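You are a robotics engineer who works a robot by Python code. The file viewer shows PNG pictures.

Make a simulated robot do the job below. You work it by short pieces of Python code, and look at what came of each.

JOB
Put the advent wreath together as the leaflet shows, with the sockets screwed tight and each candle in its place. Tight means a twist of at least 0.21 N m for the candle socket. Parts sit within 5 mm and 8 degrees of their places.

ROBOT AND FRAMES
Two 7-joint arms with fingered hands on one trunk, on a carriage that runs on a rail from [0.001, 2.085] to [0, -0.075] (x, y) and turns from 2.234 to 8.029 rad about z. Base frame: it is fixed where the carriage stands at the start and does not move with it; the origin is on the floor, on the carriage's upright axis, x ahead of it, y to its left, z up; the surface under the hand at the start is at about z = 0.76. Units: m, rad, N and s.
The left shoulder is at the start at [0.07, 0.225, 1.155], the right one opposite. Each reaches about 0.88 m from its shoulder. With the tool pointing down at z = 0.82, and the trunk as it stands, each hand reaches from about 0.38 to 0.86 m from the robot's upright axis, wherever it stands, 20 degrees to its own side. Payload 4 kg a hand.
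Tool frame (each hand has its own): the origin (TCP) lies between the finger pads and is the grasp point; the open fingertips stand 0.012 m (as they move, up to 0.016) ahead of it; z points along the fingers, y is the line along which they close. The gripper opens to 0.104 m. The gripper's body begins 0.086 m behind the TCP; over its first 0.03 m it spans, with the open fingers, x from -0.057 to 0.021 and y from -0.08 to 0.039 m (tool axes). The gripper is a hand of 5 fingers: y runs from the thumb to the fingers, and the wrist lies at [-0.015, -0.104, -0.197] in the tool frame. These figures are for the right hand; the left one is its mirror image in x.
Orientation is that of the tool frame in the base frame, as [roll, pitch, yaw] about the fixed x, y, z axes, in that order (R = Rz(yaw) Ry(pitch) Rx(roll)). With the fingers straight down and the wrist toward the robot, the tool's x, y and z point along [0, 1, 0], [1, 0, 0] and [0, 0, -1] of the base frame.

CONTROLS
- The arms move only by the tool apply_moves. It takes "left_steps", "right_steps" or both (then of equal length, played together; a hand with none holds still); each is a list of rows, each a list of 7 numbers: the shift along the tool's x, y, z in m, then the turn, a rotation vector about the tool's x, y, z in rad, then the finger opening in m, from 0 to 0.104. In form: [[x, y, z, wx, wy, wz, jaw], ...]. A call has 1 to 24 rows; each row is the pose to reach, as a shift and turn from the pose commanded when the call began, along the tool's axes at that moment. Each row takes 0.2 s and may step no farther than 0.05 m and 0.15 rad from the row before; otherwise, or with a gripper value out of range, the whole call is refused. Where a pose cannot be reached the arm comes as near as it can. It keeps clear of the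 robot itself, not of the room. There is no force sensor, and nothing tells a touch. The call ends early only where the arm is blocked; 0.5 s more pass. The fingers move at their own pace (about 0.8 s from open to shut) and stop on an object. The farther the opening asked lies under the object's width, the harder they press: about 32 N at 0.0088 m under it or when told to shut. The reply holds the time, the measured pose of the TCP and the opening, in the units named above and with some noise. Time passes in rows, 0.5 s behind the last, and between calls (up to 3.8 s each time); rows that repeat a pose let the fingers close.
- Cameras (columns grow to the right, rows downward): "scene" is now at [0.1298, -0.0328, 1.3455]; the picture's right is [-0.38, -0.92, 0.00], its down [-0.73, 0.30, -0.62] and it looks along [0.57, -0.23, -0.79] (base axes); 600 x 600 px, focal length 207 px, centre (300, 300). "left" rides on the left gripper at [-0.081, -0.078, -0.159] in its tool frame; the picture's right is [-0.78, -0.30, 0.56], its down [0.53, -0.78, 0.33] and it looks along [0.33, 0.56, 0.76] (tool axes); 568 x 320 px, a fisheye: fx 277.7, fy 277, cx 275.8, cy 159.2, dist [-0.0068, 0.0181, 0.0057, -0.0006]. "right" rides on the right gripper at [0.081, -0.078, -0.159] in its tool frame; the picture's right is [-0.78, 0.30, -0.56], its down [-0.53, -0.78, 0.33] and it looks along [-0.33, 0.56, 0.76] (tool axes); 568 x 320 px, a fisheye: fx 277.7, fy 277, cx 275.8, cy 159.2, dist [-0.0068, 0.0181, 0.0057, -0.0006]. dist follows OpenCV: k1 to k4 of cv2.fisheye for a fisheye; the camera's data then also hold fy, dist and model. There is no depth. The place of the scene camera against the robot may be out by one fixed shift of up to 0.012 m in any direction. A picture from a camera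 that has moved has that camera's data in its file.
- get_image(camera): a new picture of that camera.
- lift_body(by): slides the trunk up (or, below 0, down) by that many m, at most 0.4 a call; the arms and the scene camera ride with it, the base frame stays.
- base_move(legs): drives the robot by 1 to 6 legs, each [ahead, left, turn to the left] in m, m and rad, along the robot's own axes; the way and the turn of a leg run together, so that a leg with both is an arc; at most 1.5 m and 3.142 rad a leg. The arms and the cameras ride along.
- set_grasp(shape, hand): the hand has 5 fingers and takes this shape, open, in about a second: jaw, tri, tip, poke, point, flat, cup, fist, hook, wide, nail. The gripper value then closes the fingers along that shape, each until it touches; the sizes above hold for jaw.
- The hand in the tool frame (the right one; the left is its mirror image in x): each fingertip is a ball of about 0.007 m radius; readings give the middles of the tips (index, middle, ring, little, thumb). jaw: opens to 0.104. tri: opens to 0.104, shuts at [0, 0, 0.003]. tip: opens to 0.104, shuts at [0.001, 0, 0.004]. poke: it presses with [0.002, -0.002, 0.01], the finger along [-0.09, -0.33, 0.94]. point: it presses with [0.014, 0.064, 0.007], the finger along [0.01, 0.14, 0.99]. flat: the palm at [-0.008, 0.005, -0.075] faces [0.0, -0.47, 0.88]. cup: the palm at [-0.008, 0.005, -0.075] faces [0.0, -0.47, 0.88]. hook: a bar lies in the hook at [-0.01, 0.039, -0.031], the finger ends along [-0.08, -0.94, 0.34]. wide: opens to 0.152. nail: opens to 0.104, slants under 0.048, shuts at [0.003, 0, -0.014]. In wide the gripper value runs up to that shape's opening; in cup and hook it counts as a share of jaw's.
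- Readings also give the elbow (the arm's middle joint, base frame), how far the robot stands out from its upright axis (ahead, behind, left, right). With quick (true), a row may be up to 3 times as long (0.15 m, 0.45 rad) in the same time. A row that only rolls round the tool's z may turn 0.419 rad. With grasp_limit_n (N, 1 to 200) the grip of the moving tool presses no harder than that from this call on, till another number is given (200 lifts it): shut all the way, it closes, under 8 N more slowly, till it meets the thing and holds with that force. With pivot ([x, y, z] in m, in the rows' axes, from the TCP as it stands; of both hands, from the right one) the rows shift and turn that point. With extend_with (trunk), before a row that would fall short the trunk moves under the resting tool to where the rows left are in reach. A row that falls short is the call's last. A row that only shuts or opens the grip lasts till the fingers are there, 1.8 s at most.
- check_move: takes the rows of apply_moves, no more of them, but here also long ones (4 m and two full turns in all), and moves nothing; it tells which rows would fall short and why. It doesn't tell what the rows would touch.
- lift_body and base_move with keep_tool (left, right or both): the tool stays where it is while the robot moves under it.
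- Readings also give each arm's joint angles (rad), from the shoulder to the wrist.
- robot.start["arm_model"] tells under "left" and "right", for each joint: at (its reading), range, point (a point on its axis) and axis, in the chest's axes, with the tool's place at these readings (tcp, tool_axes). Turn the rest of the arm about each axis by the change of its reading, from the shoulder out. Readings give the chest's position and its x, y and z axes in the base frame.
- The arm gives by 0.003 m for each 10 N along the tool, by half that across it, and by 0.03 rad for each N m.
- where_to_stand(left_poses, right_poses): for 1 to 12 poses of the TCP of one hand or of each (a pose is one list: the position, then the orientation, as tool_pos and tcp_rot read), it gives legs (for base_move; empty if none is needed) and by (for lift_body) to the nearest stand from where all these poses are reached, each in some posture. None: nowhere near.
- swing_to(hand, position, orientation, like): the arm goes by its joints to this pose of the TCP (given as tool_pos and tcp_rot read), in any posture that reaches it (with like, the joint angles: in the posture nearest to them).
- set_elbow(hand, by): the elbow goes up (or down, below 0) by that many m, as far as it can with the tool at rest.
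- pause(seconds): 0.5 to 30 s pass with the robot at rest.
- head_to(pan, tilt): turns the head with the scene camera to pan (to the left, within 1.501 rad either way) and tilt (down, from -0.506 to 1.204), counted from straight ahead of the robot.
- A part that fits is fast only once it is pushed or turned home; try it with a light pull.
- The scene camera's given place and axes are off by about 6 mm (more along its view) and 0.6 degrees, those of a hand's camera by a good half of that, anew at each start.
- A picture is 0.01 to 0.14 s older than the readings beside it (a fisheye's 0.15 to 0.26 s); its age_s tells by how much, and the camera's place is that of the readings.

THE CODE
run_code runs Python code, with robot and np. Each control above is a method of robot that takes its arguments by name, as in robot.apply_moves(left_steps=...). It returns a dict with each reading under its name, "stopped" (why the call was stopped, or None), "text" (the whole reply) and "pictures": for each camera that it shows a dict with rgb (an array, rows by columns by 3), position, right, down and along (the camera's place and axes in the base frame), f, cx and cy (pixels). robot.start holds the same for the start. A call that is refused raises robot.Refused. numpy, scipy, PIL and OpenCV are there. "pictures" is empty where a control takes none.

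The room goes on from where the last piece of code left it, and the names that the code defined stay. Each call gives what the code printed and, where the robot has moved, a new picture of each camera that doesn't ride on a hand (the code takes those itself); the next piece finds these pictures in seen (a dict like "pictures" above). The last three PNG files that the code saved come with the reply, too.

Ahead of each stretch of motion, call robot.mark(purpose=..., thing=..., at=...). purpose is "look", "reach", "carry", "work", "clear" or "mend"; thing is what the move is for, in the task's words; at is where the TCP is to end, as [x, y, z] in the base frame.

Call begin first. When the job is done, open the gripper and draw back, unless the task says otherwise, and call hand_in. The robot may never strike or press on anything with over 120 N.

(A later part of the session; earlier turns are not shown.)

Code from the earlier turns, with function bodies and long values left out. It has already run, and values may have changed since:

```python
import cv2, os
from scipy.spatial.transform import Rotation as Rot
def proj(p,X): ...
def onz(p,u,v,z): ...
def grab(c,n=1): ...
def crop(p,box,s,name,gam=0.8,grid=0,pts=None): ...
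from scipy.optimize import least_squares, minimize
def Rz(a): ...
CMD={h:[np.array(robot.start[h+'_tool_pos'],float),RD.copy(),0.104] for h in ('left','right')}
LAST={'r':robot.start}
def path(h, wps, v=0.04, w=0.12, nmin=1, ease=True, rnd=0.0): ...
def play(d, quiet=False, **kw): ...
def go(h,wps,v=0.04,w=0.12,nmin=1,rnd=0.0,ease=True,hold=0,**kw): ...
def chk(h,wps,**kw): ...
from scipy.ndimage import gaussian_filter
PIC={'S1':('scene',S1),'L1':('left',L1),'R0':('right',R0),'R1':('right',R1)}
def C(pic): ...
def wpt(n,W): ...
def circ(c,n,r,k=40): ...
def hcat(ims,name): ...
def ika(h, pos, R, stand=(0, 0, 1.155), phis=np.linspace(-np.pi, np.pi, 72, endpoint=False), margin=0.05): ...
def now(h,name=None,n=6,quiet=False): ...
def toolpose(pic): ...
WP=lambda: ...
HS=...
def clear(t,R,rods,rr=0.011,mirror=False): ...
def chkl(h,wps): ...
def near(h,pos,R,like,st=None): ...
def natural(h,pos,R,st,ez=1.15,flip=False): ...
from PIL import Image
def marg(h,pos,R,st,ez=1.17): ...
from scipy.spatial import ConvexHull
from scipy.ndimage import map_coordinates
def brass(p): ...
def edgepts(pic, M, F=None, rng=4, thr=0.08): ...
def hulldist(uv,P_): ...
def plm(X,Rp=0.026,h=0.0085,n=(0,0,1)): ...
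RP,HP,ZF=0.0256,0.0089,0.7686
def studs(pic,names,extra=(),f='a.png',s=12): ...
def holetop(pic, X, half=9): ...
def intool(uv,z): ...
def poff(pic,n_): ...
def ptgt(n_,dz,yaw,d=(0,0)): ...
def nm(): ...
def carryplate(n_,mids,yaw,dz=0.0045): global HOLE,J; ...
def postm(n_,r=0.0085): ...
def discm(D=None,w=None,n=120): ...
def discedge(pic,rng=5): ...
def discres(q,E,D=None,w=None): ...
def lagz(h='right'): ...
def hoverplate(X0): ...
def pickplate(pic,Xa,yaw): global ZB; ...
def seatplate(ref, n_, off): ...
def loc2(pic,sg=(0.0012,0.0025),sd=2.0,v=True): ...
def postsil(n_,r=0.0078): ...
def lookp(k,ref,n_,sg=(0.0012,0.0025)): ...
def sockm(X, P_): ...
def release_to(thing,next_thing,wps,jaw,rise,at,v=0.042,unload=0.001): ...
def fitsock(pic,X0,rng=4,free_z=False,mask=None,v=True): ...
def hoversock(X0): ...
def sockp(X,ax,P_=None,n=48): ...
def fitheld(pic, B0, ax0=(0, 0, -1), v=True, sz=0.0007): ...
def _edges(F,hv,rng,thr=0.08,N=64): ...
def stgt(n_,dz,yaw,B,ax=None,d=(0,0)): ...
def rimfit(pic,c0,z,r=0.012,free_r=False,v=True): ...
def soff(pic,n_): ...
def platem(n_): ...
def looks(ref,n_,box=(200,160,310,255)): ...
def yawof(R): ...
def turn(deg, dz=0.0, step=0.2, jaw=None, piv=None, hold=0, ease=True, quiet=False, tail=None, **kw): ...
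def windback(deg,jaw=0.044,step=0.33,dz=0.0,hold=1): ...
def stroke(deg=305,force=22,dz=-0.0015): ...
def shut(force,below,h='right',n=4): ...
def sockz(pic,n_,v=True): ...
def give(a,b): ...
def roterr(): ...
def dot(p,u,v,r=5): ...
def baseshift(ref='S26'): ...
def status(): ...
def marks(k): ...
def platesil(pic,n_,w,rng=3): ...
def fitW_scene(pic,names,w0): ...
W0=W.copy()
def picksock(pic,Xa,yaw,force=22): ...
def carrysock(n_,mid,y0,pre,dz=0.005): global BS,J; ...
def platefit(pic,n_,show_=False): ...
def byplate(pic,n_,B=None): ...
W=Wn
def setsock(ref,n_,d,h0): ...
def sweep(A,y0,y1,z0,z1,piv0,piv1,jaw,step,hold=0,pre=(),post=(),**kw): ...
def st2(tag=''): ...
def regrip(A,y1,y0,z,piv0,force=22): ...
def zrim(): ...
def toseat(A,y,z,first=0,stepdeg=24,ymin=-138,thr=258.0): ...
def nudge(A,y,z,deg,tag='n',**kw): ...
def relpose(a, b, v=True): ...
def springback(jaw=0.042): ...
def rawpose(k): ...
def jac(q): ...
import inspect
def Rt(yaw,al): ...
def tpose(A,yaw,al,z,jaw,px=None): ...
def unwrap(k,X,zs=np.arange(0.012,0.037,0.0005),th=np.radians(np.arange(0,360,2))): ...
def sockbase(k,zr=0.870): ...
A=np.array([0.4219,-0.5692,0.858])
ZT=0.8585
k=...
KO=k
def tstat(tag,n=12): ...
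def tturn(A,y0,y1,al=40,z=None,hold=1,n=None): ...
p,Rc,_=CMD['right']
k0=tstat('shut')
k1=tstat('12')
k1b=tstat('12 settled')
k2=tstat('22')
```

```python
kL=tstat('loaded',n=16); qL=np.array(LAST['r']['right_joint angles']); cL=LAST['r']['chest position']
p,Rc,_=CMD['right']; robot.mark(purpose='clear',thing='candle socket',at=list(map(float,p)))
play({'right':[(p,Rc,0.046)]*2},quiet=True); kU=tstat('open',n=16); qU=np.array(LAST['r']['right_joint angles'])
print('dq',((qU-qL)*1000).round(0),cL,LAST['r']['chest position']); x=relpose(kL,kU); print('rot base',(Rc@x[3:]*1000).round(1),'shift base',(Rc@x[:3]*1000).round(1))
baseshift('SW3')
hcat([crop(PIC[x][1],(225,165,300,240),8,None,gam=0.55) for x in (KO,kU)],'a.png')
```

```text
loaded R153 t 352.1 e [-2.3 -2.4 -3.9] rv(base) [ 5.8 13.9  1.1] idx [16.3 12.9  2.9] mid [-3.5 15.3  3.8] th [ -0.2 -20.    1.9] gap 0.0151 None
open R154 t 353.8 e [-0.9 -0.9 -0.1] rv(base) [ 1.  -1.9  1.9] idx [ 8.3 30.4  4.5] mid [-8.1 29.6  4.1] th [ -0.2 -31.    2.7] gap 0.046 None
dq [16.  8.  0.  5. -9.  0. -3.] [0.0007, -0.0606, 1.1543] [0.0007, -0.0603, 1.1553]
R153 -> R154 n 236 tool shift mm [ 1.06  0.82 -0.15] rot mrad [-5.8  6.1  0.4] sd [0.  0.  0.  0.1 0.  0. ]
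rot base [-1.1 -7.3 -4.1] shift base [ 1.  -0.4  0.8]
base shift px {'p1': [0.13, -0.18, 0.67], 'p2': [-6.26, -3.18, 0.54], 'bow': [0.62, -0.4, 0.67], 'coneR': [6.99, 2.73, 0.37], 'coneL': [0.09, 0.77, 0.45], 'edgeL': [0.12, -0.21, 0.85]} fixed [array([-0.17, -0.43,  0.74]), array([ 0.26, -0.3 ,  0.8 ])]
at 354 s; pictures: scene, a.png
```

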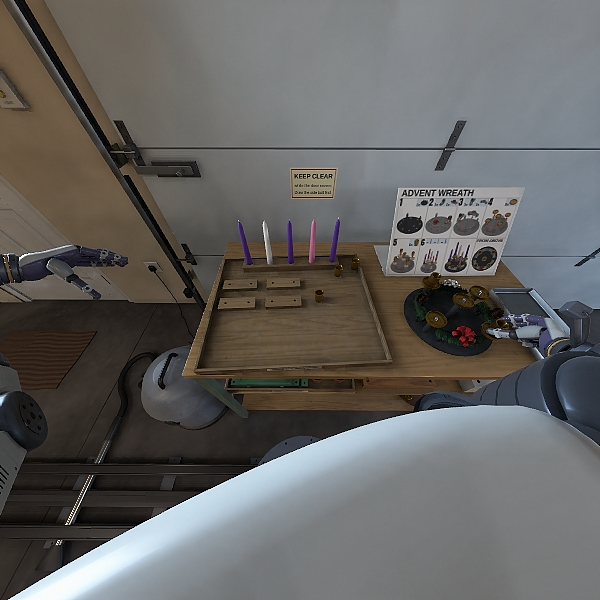

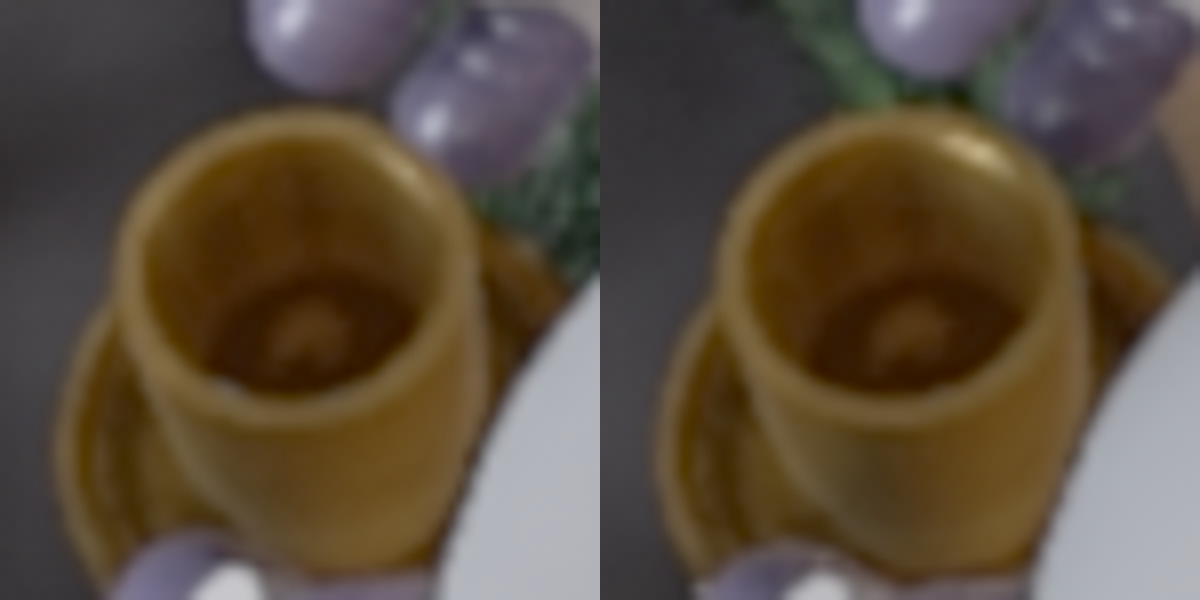

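```python
def rimW(k,X0,v=True):
    q=C(k); G=np.asarray(q['rgb'],float); G=G[...,1]+0.5*G[...,2]; X=np.array(X0,float)
    for it in range(2):
        uv=proj(q,circ(X,[0,0,1],0.012,60)); cu=proj(q,X); pts=[]
        for x in uv:
            nr=(x-cu)/np.linalg.norm(x-cu); ts=np.arange(-3.5,3.51,0.25) if it==0 else np.arange(-2,2.01,0.25); P_=x+ts[:,None]*nr
            vv=map_coordinates(G,[P_[:,1],P_[:,0]],order=1); g=vv[4:]-vv[:-4]; j=g.argmax()
            if g[j]>3 and 0<j<len(g)-1: pts.append(P_[j+2])
        P3=np.array([onz(q,p_[0],p_[1],X[2]) for p_ in pts])
        s=least_squares(lambda x:(np.linalg.norm(P3[:,:2]-x,axis=1)-0.012)*1000,X[:2],x_scale=0.001,loss='cauchy',f_scale=0.3); X[:2]=s.x
    if v: print(k,'rim',X,len(pts),np.median(np.abs(s.fun)).round(2))
    return X
def unw(k,X,inner):
    q=C(k); G=np.asarray(q['rgb'],float)[...,:2].mean(2); th=np.radians(np.arange(0,360,2.)); dz=np.arange(0.003,0.024,0.0005)
    r=(0.012-0.05*dz) if inner else (0.0144-0.0687*dz)
    P_=np.stack([X[0]+r[:,None]*np.cos(th),X[1]+r[:,None]*np.sin(th),X[2]-dz[:,None]+0*th],-1); uv=proj(q,P_.reshape(-1,3))
    I=map_coordinates(G,[uv[:,1],uv[:,0]],order=1).reshape(len(dz),-1); d=q['position']-X; c=np.cos(th-np.arctan2(d[1],d[0])); vis=(-c if inner else c)>0.45
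    L=np.log(I+5); w=np.tile(vis,(len(dz),1)).astype(float); B=lambda a: gaussian_filter(a,(5,8),mode=('nearest','wrap')); L=(L-B(L*w)/(B(w)+1e-6))*w
    return L,w
from scipy.ndimage import gaussian_filter
def turn_between(ka,kb,X0):
    out=[]
    for inner in (1,0):
        La,wa=unw(ka,rimW(ka,X0,False),inner); Lb,wb=unw(kb,rimW(kb,X0,False),inner); sc=[]
        for s in range(-22,8):
            a=np.roll(La,s,1); m=np.roll(wa,s,1)*wb>0; sc.append(np.corrcoef(a[m],Lb[m])[0,1] if m.sum()>200 else -1)
        print('inner' if inner else 'outer','best',(np.argmax(sc)-22)*2,np.round(sc,2)[::2]); out+=[np.where(wa>0,np.clip(128+La*900,0,255),0),np.where(wb>0,np.clip(128+Lb*900,0,255),0)]
    return Image.fromarray(np.roll(np.vstack(out),40,1).astype(np.uint8)).resize((1260,900),Image.BICUBIC)
turn_between(KO,kU,np.r_[A[:2],0.870]).save('a.png'); print(rimW(KO,np.r_[A[:2],0.870]),rimW(kU,np.r_[A[:2],0.870]))
```

```text
inner best -24 [-0.04  0.11  0.3   0.54  0.77  0.89  0.85  0.68  0.46  0.26  0.12  0.06  0.1   0.21  0.33]
outer best -16 [-0.53 -0.33 -0.06  0.26  0.55  0.75  0.86  0.9   0.86  0.72  0.5   0.24 -0.04 -0.3  -0.53]
R148 rim [ 0.4216 -0.5682  0.87  ] 54 0.25
R154 rim [ 0.4208 -0.569   0.87  ] 51 0.23
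[ 0.4216 -0.5682  0.87  ] [ 0.4208 -0.569   0.87  ]
at 354 s; pictures: a.png
```

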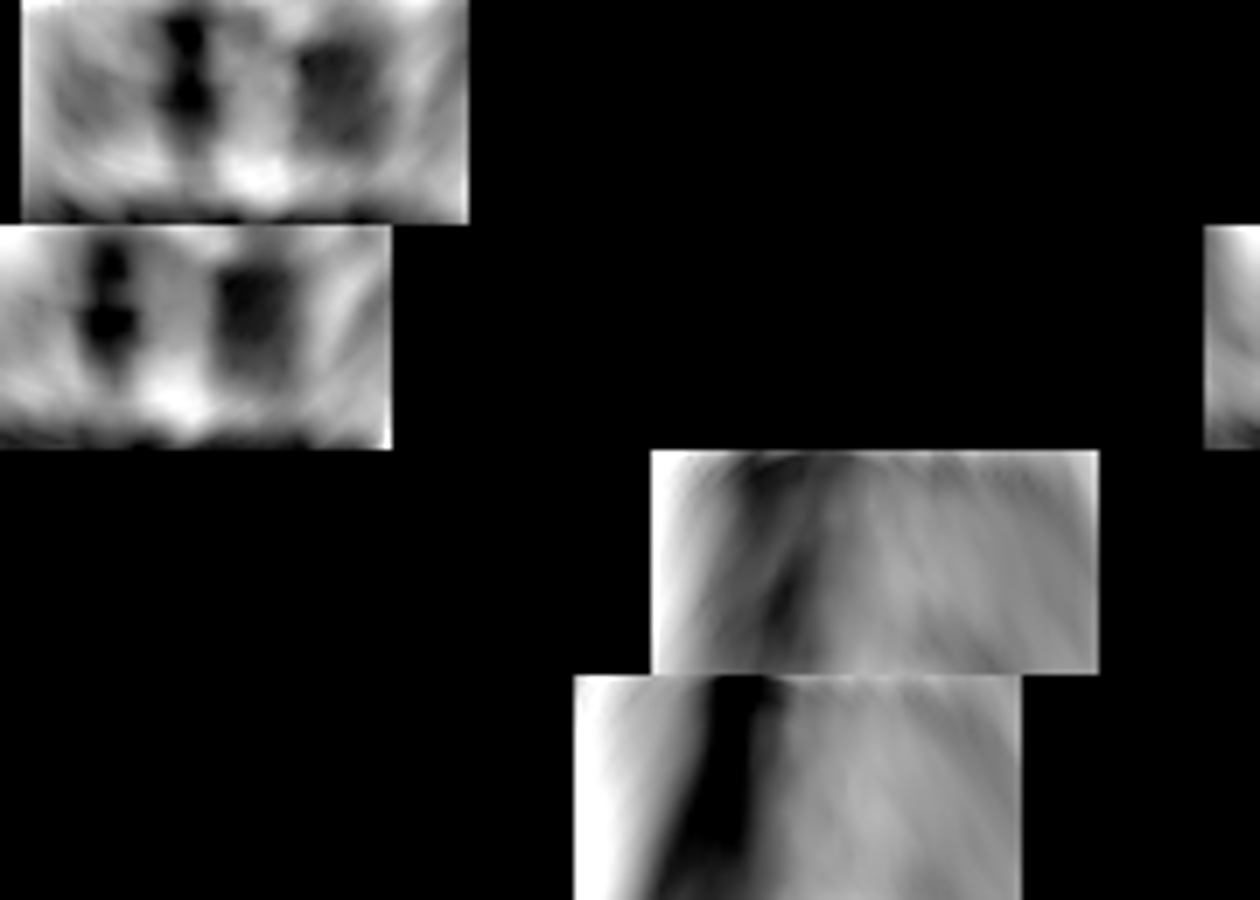

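```python
wp=[tpose(A,-53,40,ZT,0.042),tpose(A,-42,40,ZT,0.042)]
go('right',wp,v=0.04,w=0.145,hold=1,quiet=True); kB=tstat('back',n=24)
turn_between(KO,kB,np.r_[A[:2],0.870]).save('a.png')
hcat([crop(PIC[x][1],(225,165,300,240),8,None,gam=0.55) for x in (KO,kB)],'b.png'); print(LAST['r']['chest position'])
```

```text
back R155 t 355.1 e [-0.4 -1.5 -1.3] rv(base) [-0.7  1.5  4.2] idx [ 9.2 28.5  3.7] mid [-8.9 28.6  3.6] th [  0.7 -29.4   3.3] gap 0.0426 None
inner best 0 [0.35 0.34 0.31 0.23 0.15 0.11 0.15 0.26 0.43 0.65 0.86 0.94 0.83 0.58 0.32]
outer best 2 [-0.64 -0.71 -0.72 -0.67 -0.58 -0.42 -0.2   0.08  0.39  0.67  0.86  0.95  0.93  0.79  0.54]
[0.0008, -0.0604, 1.1553]
at 355 s; pictures: scene, a.png, b.png
```

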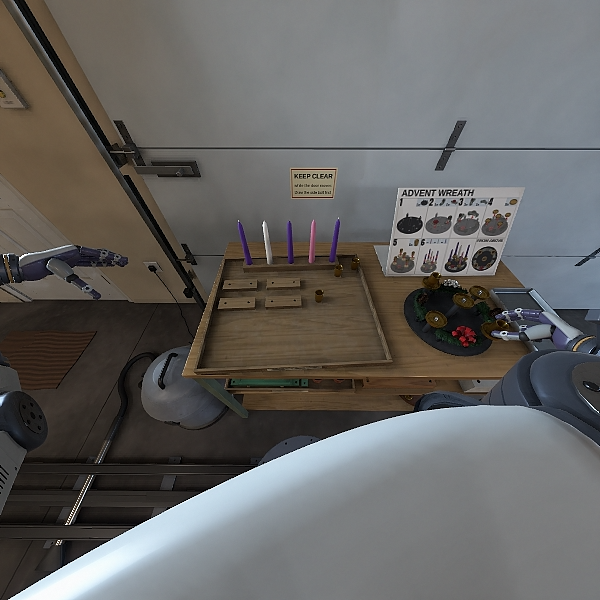

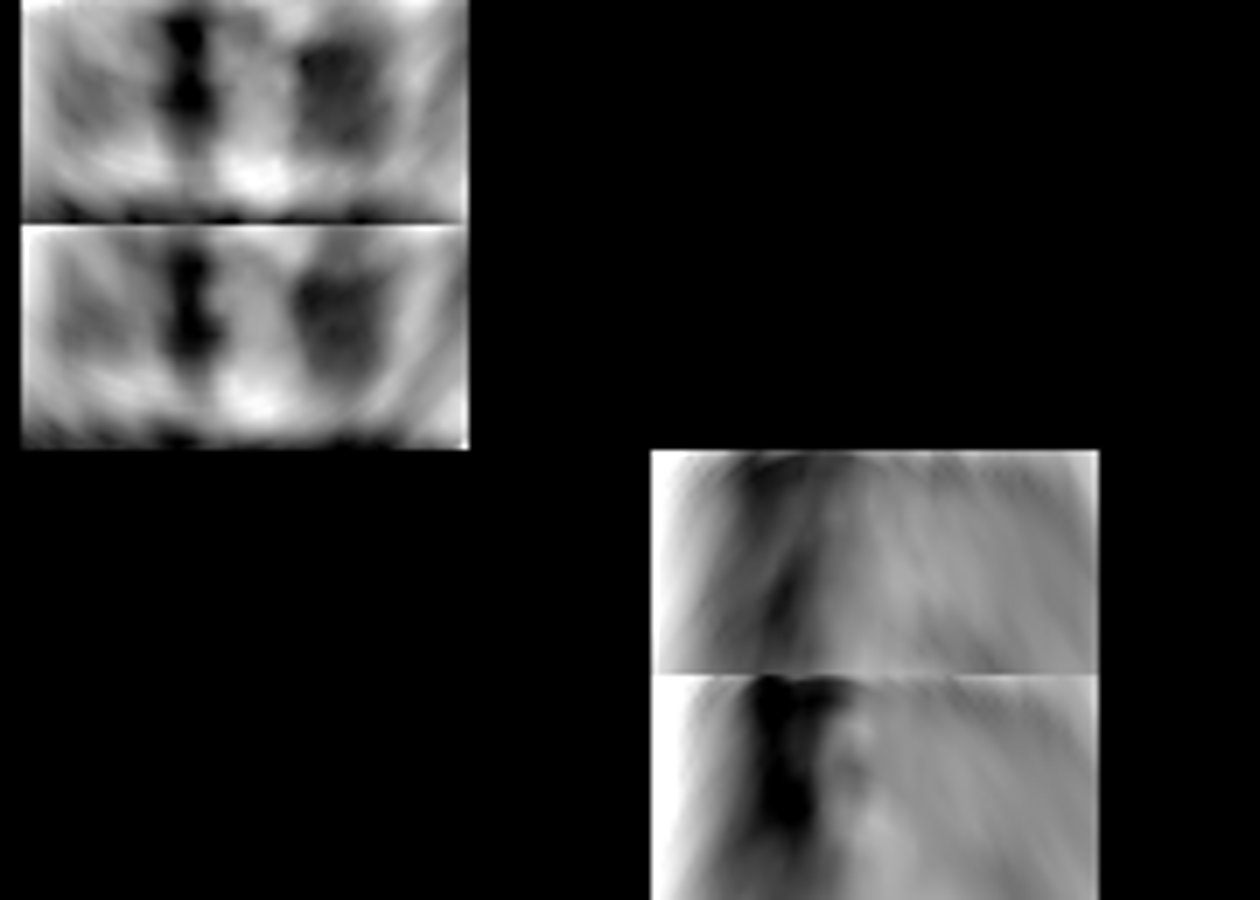

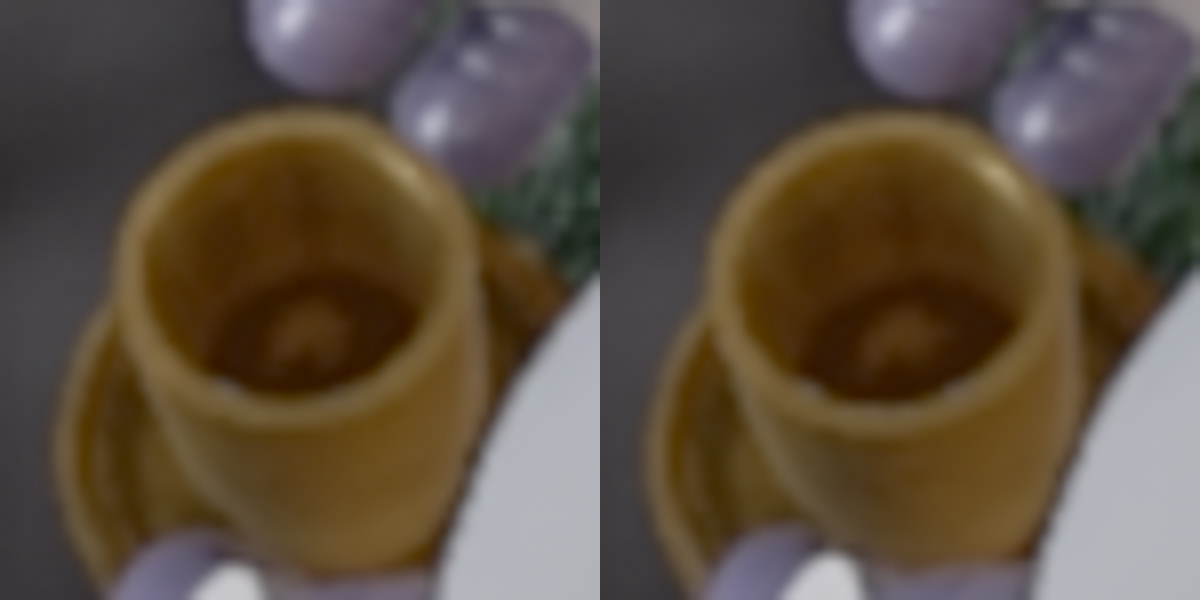

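```python
def unw2(k,X,part):
    q=C(k); G=np.asarray(q['rgb'],float)[...,:2].mean(2); L=np.log(G+5); L=cv2.GaussianBlur(L,(0,0),0.6)-cv2.GaussianBlur(L,(0,0),1.5)
    th=np.radians(np.arange(0,360,2.))
    if part=='in': dz=np.arange(0.004,0.021,0.0005); r=0.012-0.05*dz
    elif part=='out': dz=np.arange(0.004,0.028,0.0005); r=0.0144-0.0687*dz
    elif part=='rim': r=np.array([0.0128,0.0132,0.0136]); dz=0*r
    P_=np.stack([X[0]+r[:,None]*np.cos(th),X[1]+r[:,None]*np.sin(th),X[2]-dz[:,None]+0*th],-1); uv=proj(q,P_.reshape(-1,3))
    I=map_coordinates(L,[uv[:,1],uv[:,0]],order=3).reshape(len(dz),-1); d=q['position']-X; c=np.cos(th-np.arctan2(d[1],d[0])); vis={'in':-c>0.55,'out':c>0.6,'rim':c>-2}[part]
    w=np.tile(vis,(len(dz),1)).astype(float); B=lambda a: gaussian_filter(a,(0,8),mode=('nearest','wrap')); I=(I-B(I*w)/(B(w)+1e-6))*w
    if part!='rim': I=(I-gaussian_filter(I,(6,0),mode='nearest'))*w
    return I,w
X0=np.r_[A[:2],0.870]; XX={k_:rimW(k_,X0,False) for k_ in ('R148','R154','R155')}; sh=np.arange(-16,17)
print('shift ',sh*2)
ims=[]
for part in ('in','out'):
    U={k_:unw2(k_,XX[k_],part) for k_ in XX}
    for a_,b_ in (('R154','R155'),('R148','R155'),('R148','R154')):
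        sc=[]
        for s in sh:
            a=np.roll(U[a_][0],s,1); m=np.roll(U[a_][1],s,1)*U[b_][1]>0; sc.append(np.corrcoef(a[m],U[b_][0][m])[0,1])
        print(part,a_,b_,(np.array(sc)*100).round().astype(int).tolist())
    ims.append(np.vstack([np.clip(128+U[k_][0]*6000,0,255) for k_ in XX]))
Image.fromarray(np.roll(np.vstack(ims),40,1).astype(np.uint8)).resize((1260,1000),Image.BICUBIC).save('a.png')
```

```text
shift  [-32 -30 -28 -26 -24 -22 -20 -18 -16 -14 -12 -10  -8  -6  -4  -2   0   2   4   6   8  10  12  14  16  18  20  22  24  26  28  30  32]
in R154 R155 [-8, -15, -21, -23, -21, -14, -7, -2, -1, -3, -6, -8, -7, -6, -5, -5, -4, -3, -3, -4, -5, -7, -6, -1, 10, 26, 41, 52, 51, 38, 19, 0, -10]
in R148 R155 [0, -4, -11, -16, -19, -18, -14, -11, -9, -9, -9, -6, 1, 13, 30, 45, 51, 45, 31, 14, 0, -8, -10, -8, -3, 3, 6, 4, -2, -10, -16, -21, -24]
in R148 R154 [-7, 0, 16, 37, 56, 65, 60, 48, 34, 21, 10, 3, -1, -3, -5, -10, -15, -19, -22, -23, -24, -27, -30, -31, -29, -24, -18, -13, -9, -6, -5, -4, 1]
out R154 R155 [2, -4, -13, -18, -17, -14, -13, -13, -10, -4, 0, 1, -1, -5, -9, -15, -20, -24, -26, -23, -16, -4, 10, 23, 34, 44, 49, 46, 37, 26, 19, 15, 10]
out R148 R155 [-2, -5, -4, -3, -4, -8, -10, -9, -4, 1, 5, 6, 9, 13, 17, 20, 23, 25, 24, 25, 25, 21, 15, 8, 2, -1, -5, -10, -16, -17, -13, -7, -2]
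out R148 R154 [6, 21, 32, 35, 31, 24, 13, 10, 16, 26, 31, 27, 15, 2, -8, -15, -21, -26, -28, -24, -17, -11, -10, -11, -13, -13, -7, -1, -1, -7, -8, -2, 5]
at 355 s; pictures: a.png
```

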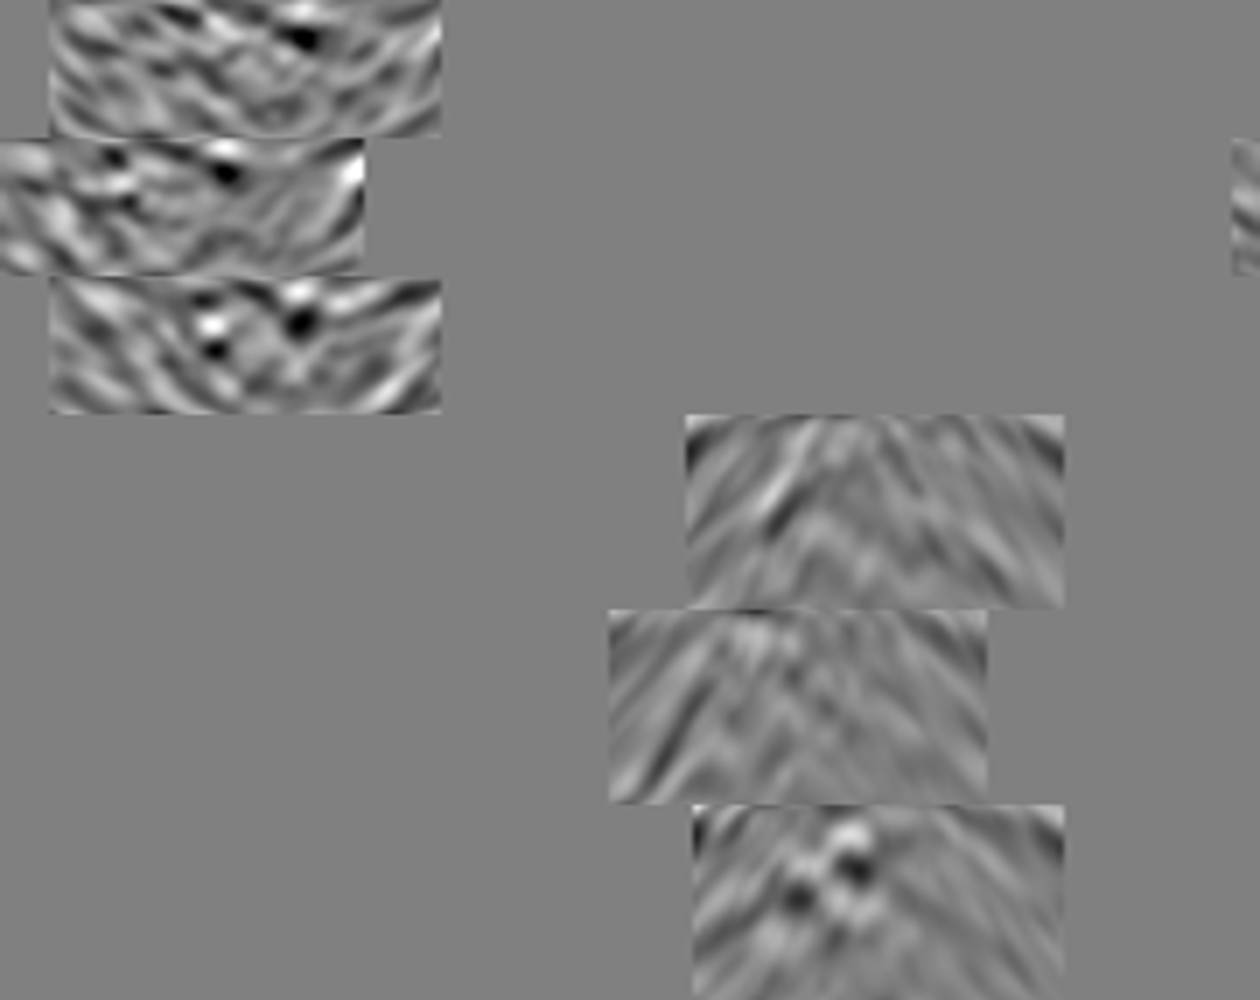

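```python
a0,a1=W0[2],W[2]; c_,s_=np.cos(a1-a0),np.sin(a1-a0); Rr=np.array([[c_,-s_],[s_,c_]]); print('icr',np.linalg.solve(np.eye(2)-Rr,W[:2]-Rr@W0[:2]),np.degrees(a1-a0))
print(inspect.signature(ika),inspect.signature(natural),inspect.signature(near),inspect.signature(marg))
A=np.array([0.4215,-0.5690,0.858])
for al,Y in ((56,-10),(56,5),(56,-20)):
    wp=[tpose(A,Y,al,ZT,0.042),tpose(A,Y-25,al,ZT,0.042)]; r=chkl('right',wp); print(al,Y,r['text'][:400])
    t,R,_=wp[0]; X=t+HS[:,:3]@R.T; print((X[:,2]-HS[:,3]).round(3)); print(X[[9,10,14,15]].round(3))
```

```text
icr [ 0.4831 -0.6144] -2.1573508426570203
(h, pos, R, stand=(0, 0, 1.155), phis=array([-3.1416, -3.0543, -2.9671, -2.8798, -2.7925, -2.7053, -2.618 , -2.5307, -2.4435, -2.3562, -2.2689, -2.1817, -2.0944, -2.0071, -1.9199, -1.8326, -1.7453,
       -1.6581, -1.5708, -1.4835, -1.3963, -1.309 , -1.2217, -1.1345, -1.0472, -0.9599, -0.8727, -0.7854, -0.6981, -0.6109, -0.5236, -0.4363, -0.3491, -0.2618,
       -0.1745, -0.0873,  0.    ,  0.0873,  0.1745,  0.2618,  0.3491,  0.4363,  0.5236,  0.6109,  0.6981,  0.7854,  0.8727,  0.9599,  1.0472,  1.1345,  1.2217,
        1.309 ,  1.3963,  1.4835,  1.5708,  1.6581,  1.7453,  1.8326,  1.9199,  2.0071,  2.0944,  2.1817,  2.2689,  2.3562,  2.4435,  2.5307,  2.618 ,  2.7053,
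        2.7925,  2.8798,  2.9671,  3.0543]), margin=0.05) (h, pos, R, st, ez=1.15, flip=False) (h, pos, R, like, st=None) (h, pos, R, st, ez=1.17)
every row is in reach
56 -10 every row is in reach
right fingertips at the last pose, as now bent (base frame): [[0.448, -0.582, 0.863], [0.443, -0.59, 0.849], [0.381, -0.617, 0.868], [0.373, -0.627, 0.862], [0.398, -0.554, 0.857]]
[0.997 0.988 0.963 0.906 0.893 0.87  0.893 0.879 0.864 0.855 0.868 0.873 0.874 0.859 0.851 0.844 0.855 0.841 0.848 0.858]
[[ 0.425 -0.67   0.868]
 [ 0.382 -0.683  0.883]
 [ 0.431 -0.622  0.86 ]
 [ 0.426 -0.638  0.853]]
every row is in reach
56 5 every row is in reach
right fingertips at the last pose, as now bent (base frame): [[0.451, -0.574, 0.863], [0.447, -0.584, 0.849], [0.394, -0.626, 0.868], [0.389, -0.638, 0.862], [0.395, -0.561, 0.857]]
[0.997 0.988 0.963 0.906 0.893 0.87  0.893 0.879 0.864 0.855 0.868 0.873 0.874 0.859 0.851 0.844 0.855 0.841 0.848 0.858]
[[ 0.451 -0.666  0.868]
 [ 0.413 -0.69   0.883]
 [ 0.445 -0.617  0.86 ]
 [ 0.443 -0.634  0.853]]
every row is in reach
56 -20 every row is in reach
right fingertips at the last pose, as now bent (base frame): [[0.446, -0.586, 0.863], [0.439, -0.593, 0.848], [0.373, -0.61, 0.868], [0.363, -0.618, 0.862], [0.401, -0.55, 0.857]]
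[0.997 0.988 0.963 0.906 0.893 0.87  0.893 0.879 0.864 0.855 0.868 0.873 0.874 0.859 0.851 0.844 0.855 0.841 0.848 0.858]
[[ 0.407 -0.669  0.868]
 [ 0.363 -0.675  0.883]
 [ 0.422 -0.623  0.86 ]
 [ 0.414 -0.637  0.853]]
at 355 s; pictures: scene
```

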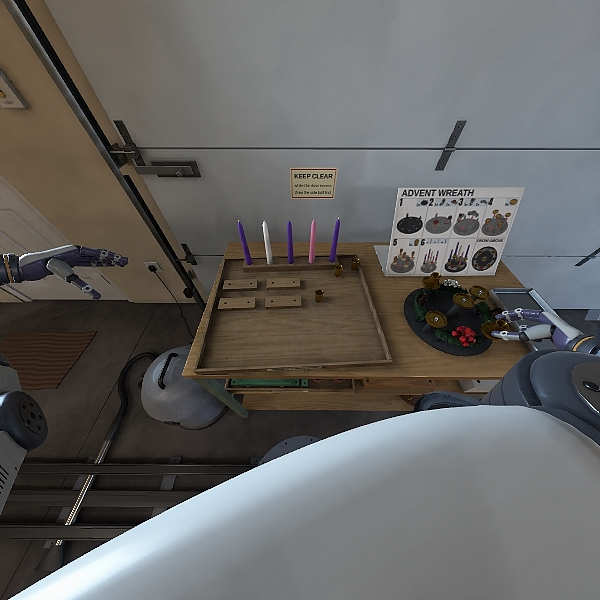

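```python
ZT=0.859
wp=[tpose(A,-31,48,ZT,0.042),tpose(A,-20,56,ZT,0.042)]
robot.mark(purpose='work',thing='candle socket',at=list(map(float,wp[-1][0])))
ps=path('right',wp,v=0.04,w=0.145); p,Rc,_=ps[-1]
play({'right':ps+[(p,Rc,0.0)]*2},grasp_limit_n=32,quiet=True); k0=tstat('shut'); print(marks(k0).round(1),LAST['r']['chest position'])
tturn(A,-20,-44,al=56,n=3); k1=tstat('24'); print(marks(k1).round(1),LAST['r']['chest position'])
LAST['r']=robot.pause(seconds=1.0); k2=tstat('rest'); print(marks(k2).round(1)); relpose(k1,k2)
hcat([crop(PIC[x][1],(220,130,320,270),4,None,gam=0.6,grid=10) for x in (k0,k1,k2)],'a.png')
```

```text
shut R156 t 359.1 e [ 0.1 -1.8 -1.5] rv(base) [-0.9  1.3  2.8] idx [ 9.1 15.3  4.6] mid [-4.9 16.2  2.9] th [  2.  -21.8   2.8] gap 0.0188 None
[255.3 164.6 286.5 135.9 253.3 234.8] [0.0, -0.0614, 1.1549]
24 R157 t 360.4 e [-2.2 -1.4 -0.1] rv(base) [-2.8  7.  13. ] idx [13.4 16.   3.9] mid [-9.  15.8  5. ] th [ -3.2 -17.8   2.3] gap 0.0177 None
[270.6 163.8 286.  135.6 260.3 235. ] [-0.0001, -0.0613, 1.1554]
rest R158 t 361.4 e [-2.7 -0.7  2. ] rv(base) [-6.6 -2.3 15.8] idx [ 7.8 17.2  4.1] mid [-10.5  15.8   4.2] th [ -3.2 -17.8   2.3] gap 0.0183 None
[257.5 161.5 287.6 136.2 258.5 234.6]
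R157 -> R158 n 278 tool shift mm [-0.59  0.47 -1.06] rot mrad [-3.  -1.3 -5.2] sd [0.  0.  0.  0.1 0.1 0.1]
at 361 s; pictures: scene, a.png
```

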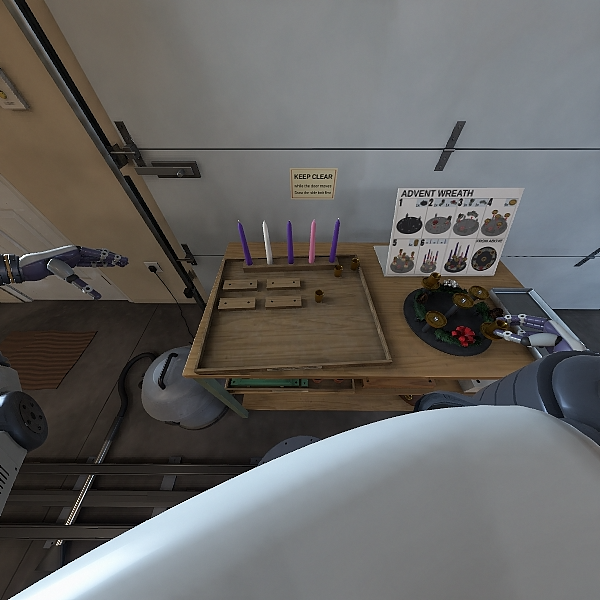

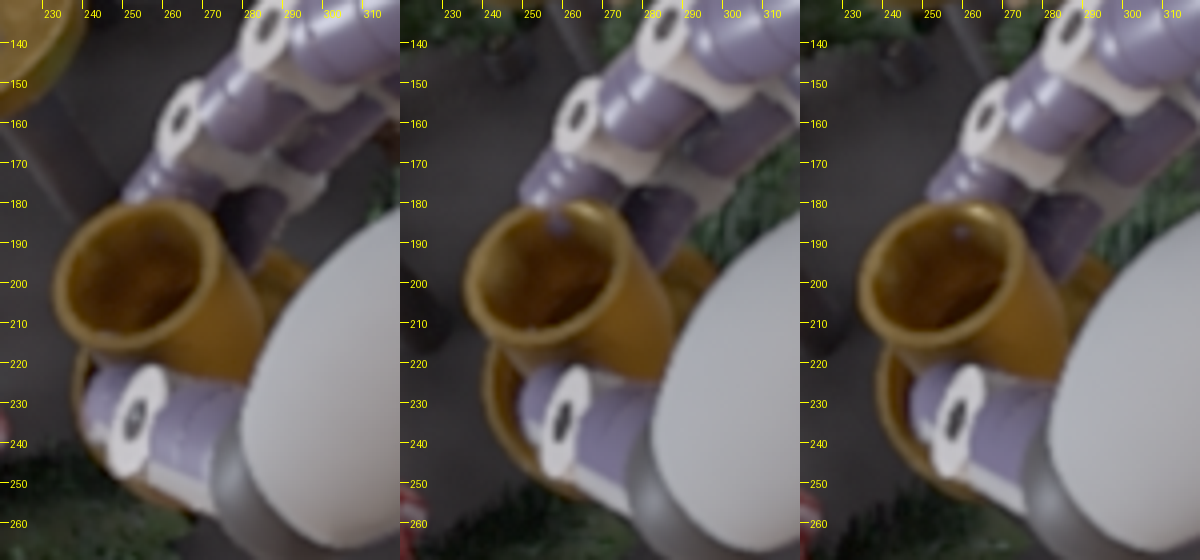

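```python
qL=np.array(LAST['r']['right_joint angles']); cL=LAST['r']['chest position']; kL=k2
p,Rc,_=CMD['right']; robot.mark(purpose='clear',thing='candle socket',at=list(map(float,p)))
play({'right':[(p,Rc,0.046)]*2},quiet=True); kU=tstat('open',n=16); qU=np.array(LAST['r']['right_joint angles'])
print('dq',((qU-qL)*1000).round(0),cL,LAST['r']['chest position']); x=relpose(kL,kU); print('rot base',(Rc@x[3:]*1000).round(1),'shift base',(Rc@x[:3]*1000).round(1))
x=relpose(k1,kU); print('rot base',(Rc@x[3:]*1000).round(1),'shift base',(Rc@x[:3]*1000).round(1))
baseshift('SW3'); print(rimW(kU,np.r_[A[:2],0.870]))
crop(PIC[kU][1],(0,0,568,320),2,'b.png',gam=0.7,pts=proj(C(kU),WP()[8:]))
```

```text
open R159 t 363.7 e [-0.5 -1.4 -1. ] rv(base) [-1.1 -3.5 -0.1] idx [ 9.7 30.   4.7] mid [-8.9 31.3  4.1] th [ -0.2 -30.4   2.5] gap 0.0462 None
dq [ 16.   5.  -7.   4.   5. -16.  -2.] [-0.0005, -0.0609, 1.1554] [0.0009, -0.061, 1.1555]
R158 -> R159 n 275 tool shift mm [1.36 1.01 2.4 ] rot mrad [-8.   5.1  8. ] sd [0.1 0.1 0.1 0.2 0.2 0.2]
rot base [  5.2  -2.  -11.1] shift base [ 2.6  1.3 -0.2]
R157 -> R159 n 273 tool shift mm [0.69 1.49 1.33] rot mrad [-10.9   4.    2.7] sd [0.1 0.  0.1 0.2 0.2 0.2]
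rot base [  0.2  -5.6 -10.5] shift base [ 2.1  0.  -0.2]
base shift px {'p1': [0.11, -0.14, 0.77], 'p2': [1.34, 1.67, 0.51], 'bow': [0.38, -0.15, 0.73], 'coneR': [4.54, 0.84, 0.42], 'coneL': [0.22, 0.32, 0.5], 'edgeL': [0.07, -0.08, 0.91]} fixed [array([-0.09, -0.18,  0.87]), array([ 0.15, -0.15,  0.88])]
R159 rim [ 0.4192 -0.5699  0.87  ] 54 0.25
[ 0.4192 -0.5699  0.87  ]
at 364 s; pictures: scene, b.png
```

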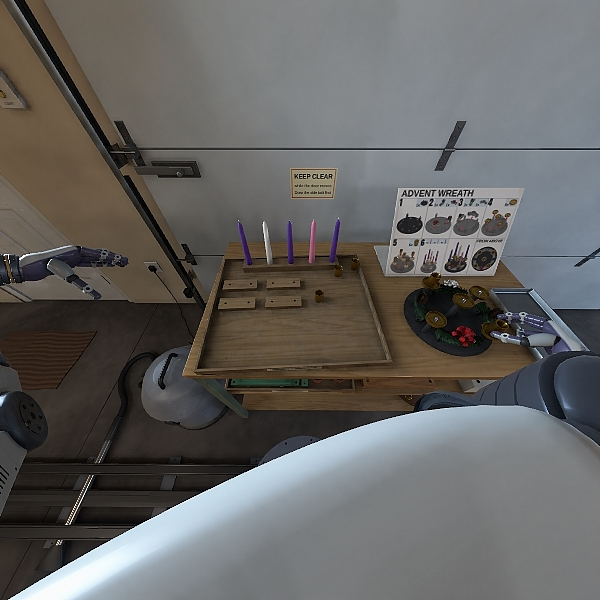

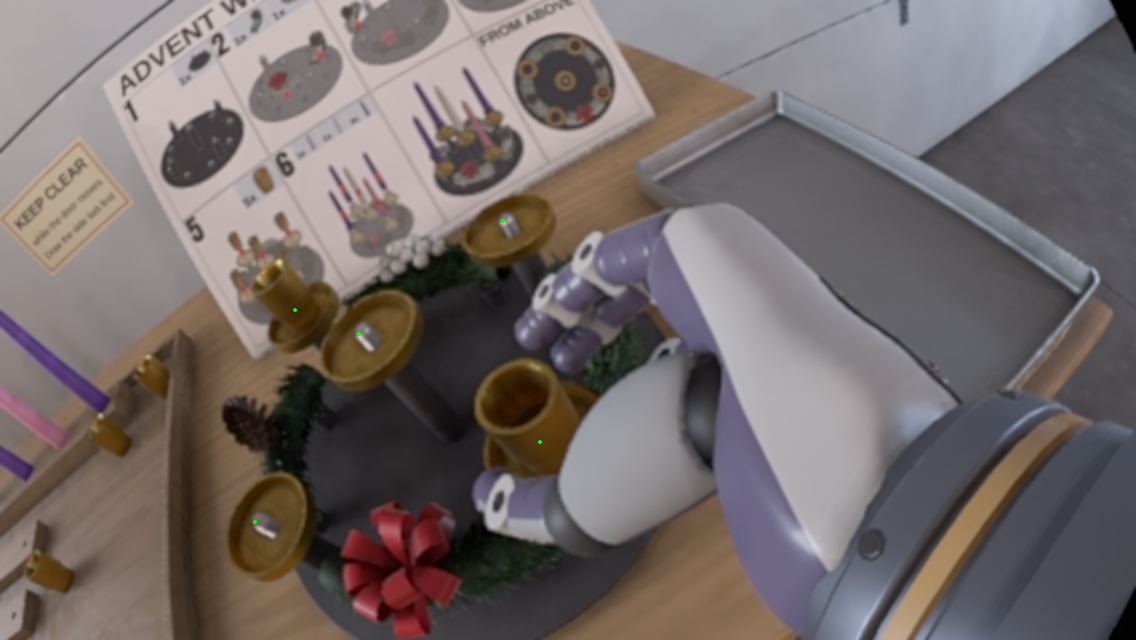

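```python
def platefit2(pic,X,rng=6):
    X=np.array(X,float); q=C(pic); F=brass(q)
    for i in range(3):
        uv=proj(q,plm(X,0.0262,HP)); e=_edges(F,uv[ConvexHull(uv).vertices],rng if i==0 else 2.5,thr=0.1,N=90)
        s=least_squares(lambda x:hulldist(proj(q,plm(np.r_[x,X[2]],0.0262,HP)),e),X[:2],x_scale=0.001,loss='cauchy',f_scale=0.5); X[:2]=s.x
    return X,len(e),np.median(np.abs(s.fun))
D={}
for k_ in ('R146','R148','R154','R155','R159'):
    o=[]
    for n_ in ('p1','p3','pc'):
        X0=wpt(n_,W)-[0,0,0.0122]; u=proj(C(k_),X0)
        if not(35<u[0]<530 and 35<u[1]<285): continue
        X,n,m=platefit2(k_,X0); D.setdefault(n_,[]).append(X[:2]); o.append((n_,((X-X0)[:2]*1000).round(1).tolist(),round(m,2)))
    print(k_,o)
D['p2']=[[0.4217,-0.5685],[0.4216,-0.5682],[0.4208,-0.569],[0.4192,-0.5699]]
def fitW3(D,w0):
    def f(x):
        w=w0.copy(); w[:3]=x; return np.concatenate([(wpt(n_,w)[:2]-np.mean(v,0))*1000 for n_,v in D.items()])
    s=least_squares(f,w0[:3],x_scale=[0.001,0.001,0.01]); w=w0.copy(); w[:3]=s.x; print('W',w[:3],'res',s.fun.round(1)); return w
Wn=fitW3(D,W); print(wpt('p0',Wn))
A0=wpt('p0',Wn); ZT=0.859
for Y in (15,5):
    p,Rc,_=CMD['right']; wp=[(p+[0,0,0.055],Rc,0.046),tpose(A0,Y,56,ZT+0.055,0.046),tpose(A0,Y,56,ZT,0.046),tpose(A0,Y-24,56,ZT,0.046)]
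    r=chk('right',wp,v=0.04,w=0.14)
    for t,R,_ in wp[2:]: print(clear(t,R,[np.r_[wpt('pc',Wn)[:2],0.8607],np.r_[wpt('p3',Wn)[:2],0.84],np.r_[wpt('p2',Wn)[:2],0.87]],0.0256))
```

```text
R146 [('p3', [1.8, 0.9], np.float64(0.49)), ('pc', [-0.6, -0.3], np.float64(0.84))]
R148 [('p1', [0.7, -1.4], np.float64(0.38)), ('p3', [2.6, 0.1], np.float64(0.5)), ('pc', [2.3, 0.6], np.float64(0.29))]
R154 [('p3', [2.3, -0.7], np.float64(0.49)), ('pc', [1.7, -0.6], np.float64(0.39))]
R155 [('p1', [-5.1, -1.1], np.float64(0.3)), ('p3', [2.7, 4.4], np.float64(0.44)), ('pc', [-0.8, 2.5], np.float64(0.26))]
R159 [('p1', [-0.9, -4.2], np.float64(0.5)), ('p3', [-0.3, -0.6], np.float64(0.49)), ('pc', [-0.3, -2.1], np.float64(0.26))]
W [ 0.5085 -0.5186  2.883 ] res [ 0.2 -0.  -0.2 -0.2  0.3  1.  -0.2 -0.8]
[ 0.5964 -0.4674  0.8397]
every row is in reach
right fingertips at the last pose, as now bent (base frame): [[0.628, -0.468, 0.864], [0.627, -0.478, 0.849], [0.581, -0.529, 0.869], [0.578, -0.541, 0.863], [0.567, -0.464, 0.857]]
[(23, 19), (17, 5), (100, 3)]
[(6, 11), (9, 10), (37, 3)]
every row is in reach
right fingertips at the last pose, as now bent (base frame): [[0.627, -0.473, 0.864], [0.625, -0.483, 0.849], [0.57, -0.525, 0.869], [0.566, -0.536, 0.863], [0.568, -0.459, 0.857]]
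[(17, 11), (12, 5), (72, 3)]
[(1, 11), (15, 9), (18, 3)]
at 364 s; pictures: scene
```

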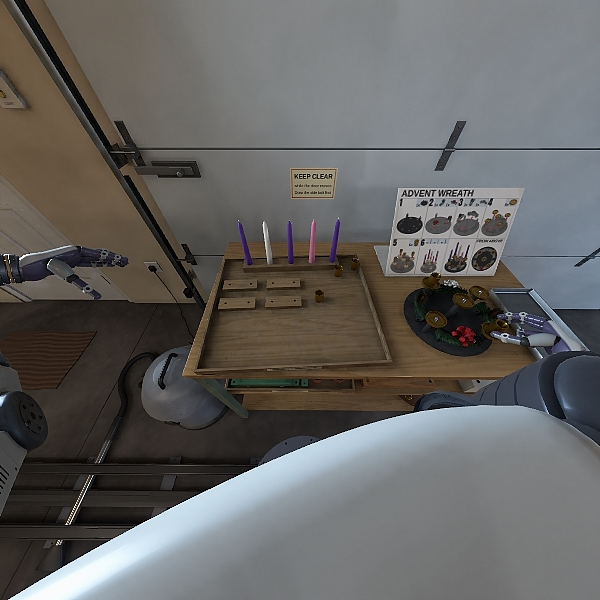

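```python
W=Wn; A=wpt('p0',W); Y=15
p,Rc,_=CMD['right']; tg=tpose(A,Y,56,ZT,0.046)
wp=[(p+[0,0,0.045],Rc,0.046),(tg[0]-tg[1][:,2]*0.03+[0,0,0.035],tg[1],0.046),tg]
ps=path('right',wp,v=0.04,w=0.14,rnd=0.7)
print(np.min([[c[0] for c in clear(t,R,[np.r_[wpt('pc',W)[:2],0.8607-0.015],np.r_[wpt('p3',W)[:2],0.84-0.015]],0.0256)] for t,R,_ in ps],0),len(ps))
robot.mark(purpose='reach',thing='candle socket',at=list(map(float,tg[0])))
play({'right':ps+[ps[-1]]},quiet=True); k=tstat('at'); Xr=rimW(k,np.r_[A[:2],0.870]); t,R=toolpose(k); print('rel',((Xr-t)-(np.r_[A[:2],0.870]-tg[0]))*1000)
crop(PIC[k][1],(180,120,340,280),5,'a.png',gam=0.6,grid=20,pts=proj(C(k),circ(Xr,[0,0,1],0.012,24))); print(LAST['r']['right_joint angles'],LAST['r']['chest position'])
```

```text
[27 30] 12
at R160 t 366.5 e [ 1.1 -0.6 -1.2] rv(base) [ 2.6 -3.2  0.6] idx [ 9.7 30.   4.7] mid [-8.9 31.3  4.1] th [ -0.2 -30.4   2.5] gap 0.0462 None
R160 rim [ 0.5964 -0.4699  0.87  ] 54 0.18
rel [-1.0747 -1.9227  1.2265]
[1.037, 1.52, -1.813, 0.925, 0.176, 1.239, 2.222] [0.0009, -0.0592, 1.1531]
at 367 s; pictures: scene, a.png
```

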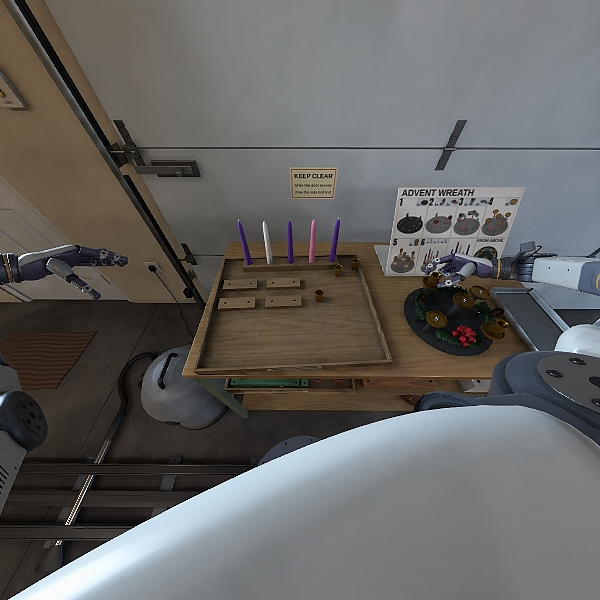

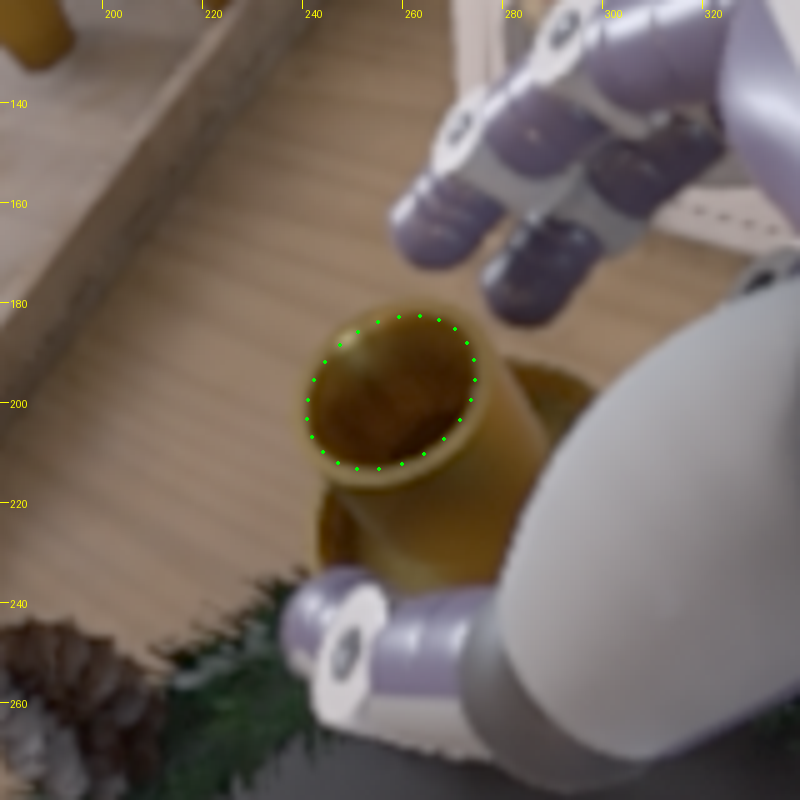

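```python
def twist(A,Y,deg=24,al=56,z=None,ref=None):
    z=ZT if z is None else z
    PIC['SWt']=('scene',grab('scene',12)); tg=tpose(A,Y,al,z,0.0)
    robot.mark(purpose='work',thing='candle socket',at=list(map(float,tg[0])))
    play({'right':[tg]*3},grasp_limit_n=32,quiet=True); k0=tstat('shut'); m0=marks(k0)
    tturn(A,Y,Y-deg,al=al,z=z,n=int(np.ceil(deg/8.2))); k1=tstat('turned'); m1=marks(k1); print('thumb px',(m1[4]-m0[4]).round(1),'idx px',(m1[2]-m0[2]).round(1))
    hcat([crop(PIC[x][1],(220,130,320,270),4,None,gam=0.6,grid=10) for x in (k0,k1)],'a.png'); baseshift('SWt'); return k1
def letgo(kL,jaw=0.046):
    p,Rc,_=CMD['right']; robot.mark(purpose='clear',thing='candle socket',at=list(map(float,p)))
    play({'right':[(p,Rc,jaw)]},quiet=True); kU=tstat('open',n=12); x=relpose(kL,kU); rb=Rc@x[3:]*1000
    print('spring-back base',rb.round(1),'shift',(Rc@x[:3]*1000).round(1),'-> N m',round(-rb[2]/30,2)); return kU
A=A+[-0.0007,-0.0015,0]
kL=twist(A,15)
```

```text
shut R161 t 367.6 e [ 1.3 -0.7 -1.1] rv(base) [ 2.1 -2.7 -0.9] idx [ 8.4 19.3  4.9] mid [-8.5 20.7  4.1] th [  0.  -21.    2.4] gap 0.0244 None
turned R162 t 368.9 e [-0.4  2.4 -3.3] rv(base) [-1.2 11.4 10.9] idx [13.7 16.5  3.3] mid [-3.7 20.4  4.6] th [ -1.2 -16.4   2.3] gap 0.0177 None
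thumb px -4.9 idx px -5.2
base shift px {'p1': [0.08, 0.07, 0.9], 'p2': [0.15, 0.16, 0.75], 'bow': [0.14, 0.04, 0.87], 'coneR': [0.14, -0.04, 0.7], 'coneL': [0.14, 0.0, 0.65], 'edgeL': [0.08, 0.01, 0.93]} fixed [array([ 0.01, -0.01,  0.98]), array([0.07, 0.02, 0.95])]
at 369 s; pictures: scene, a.png
```

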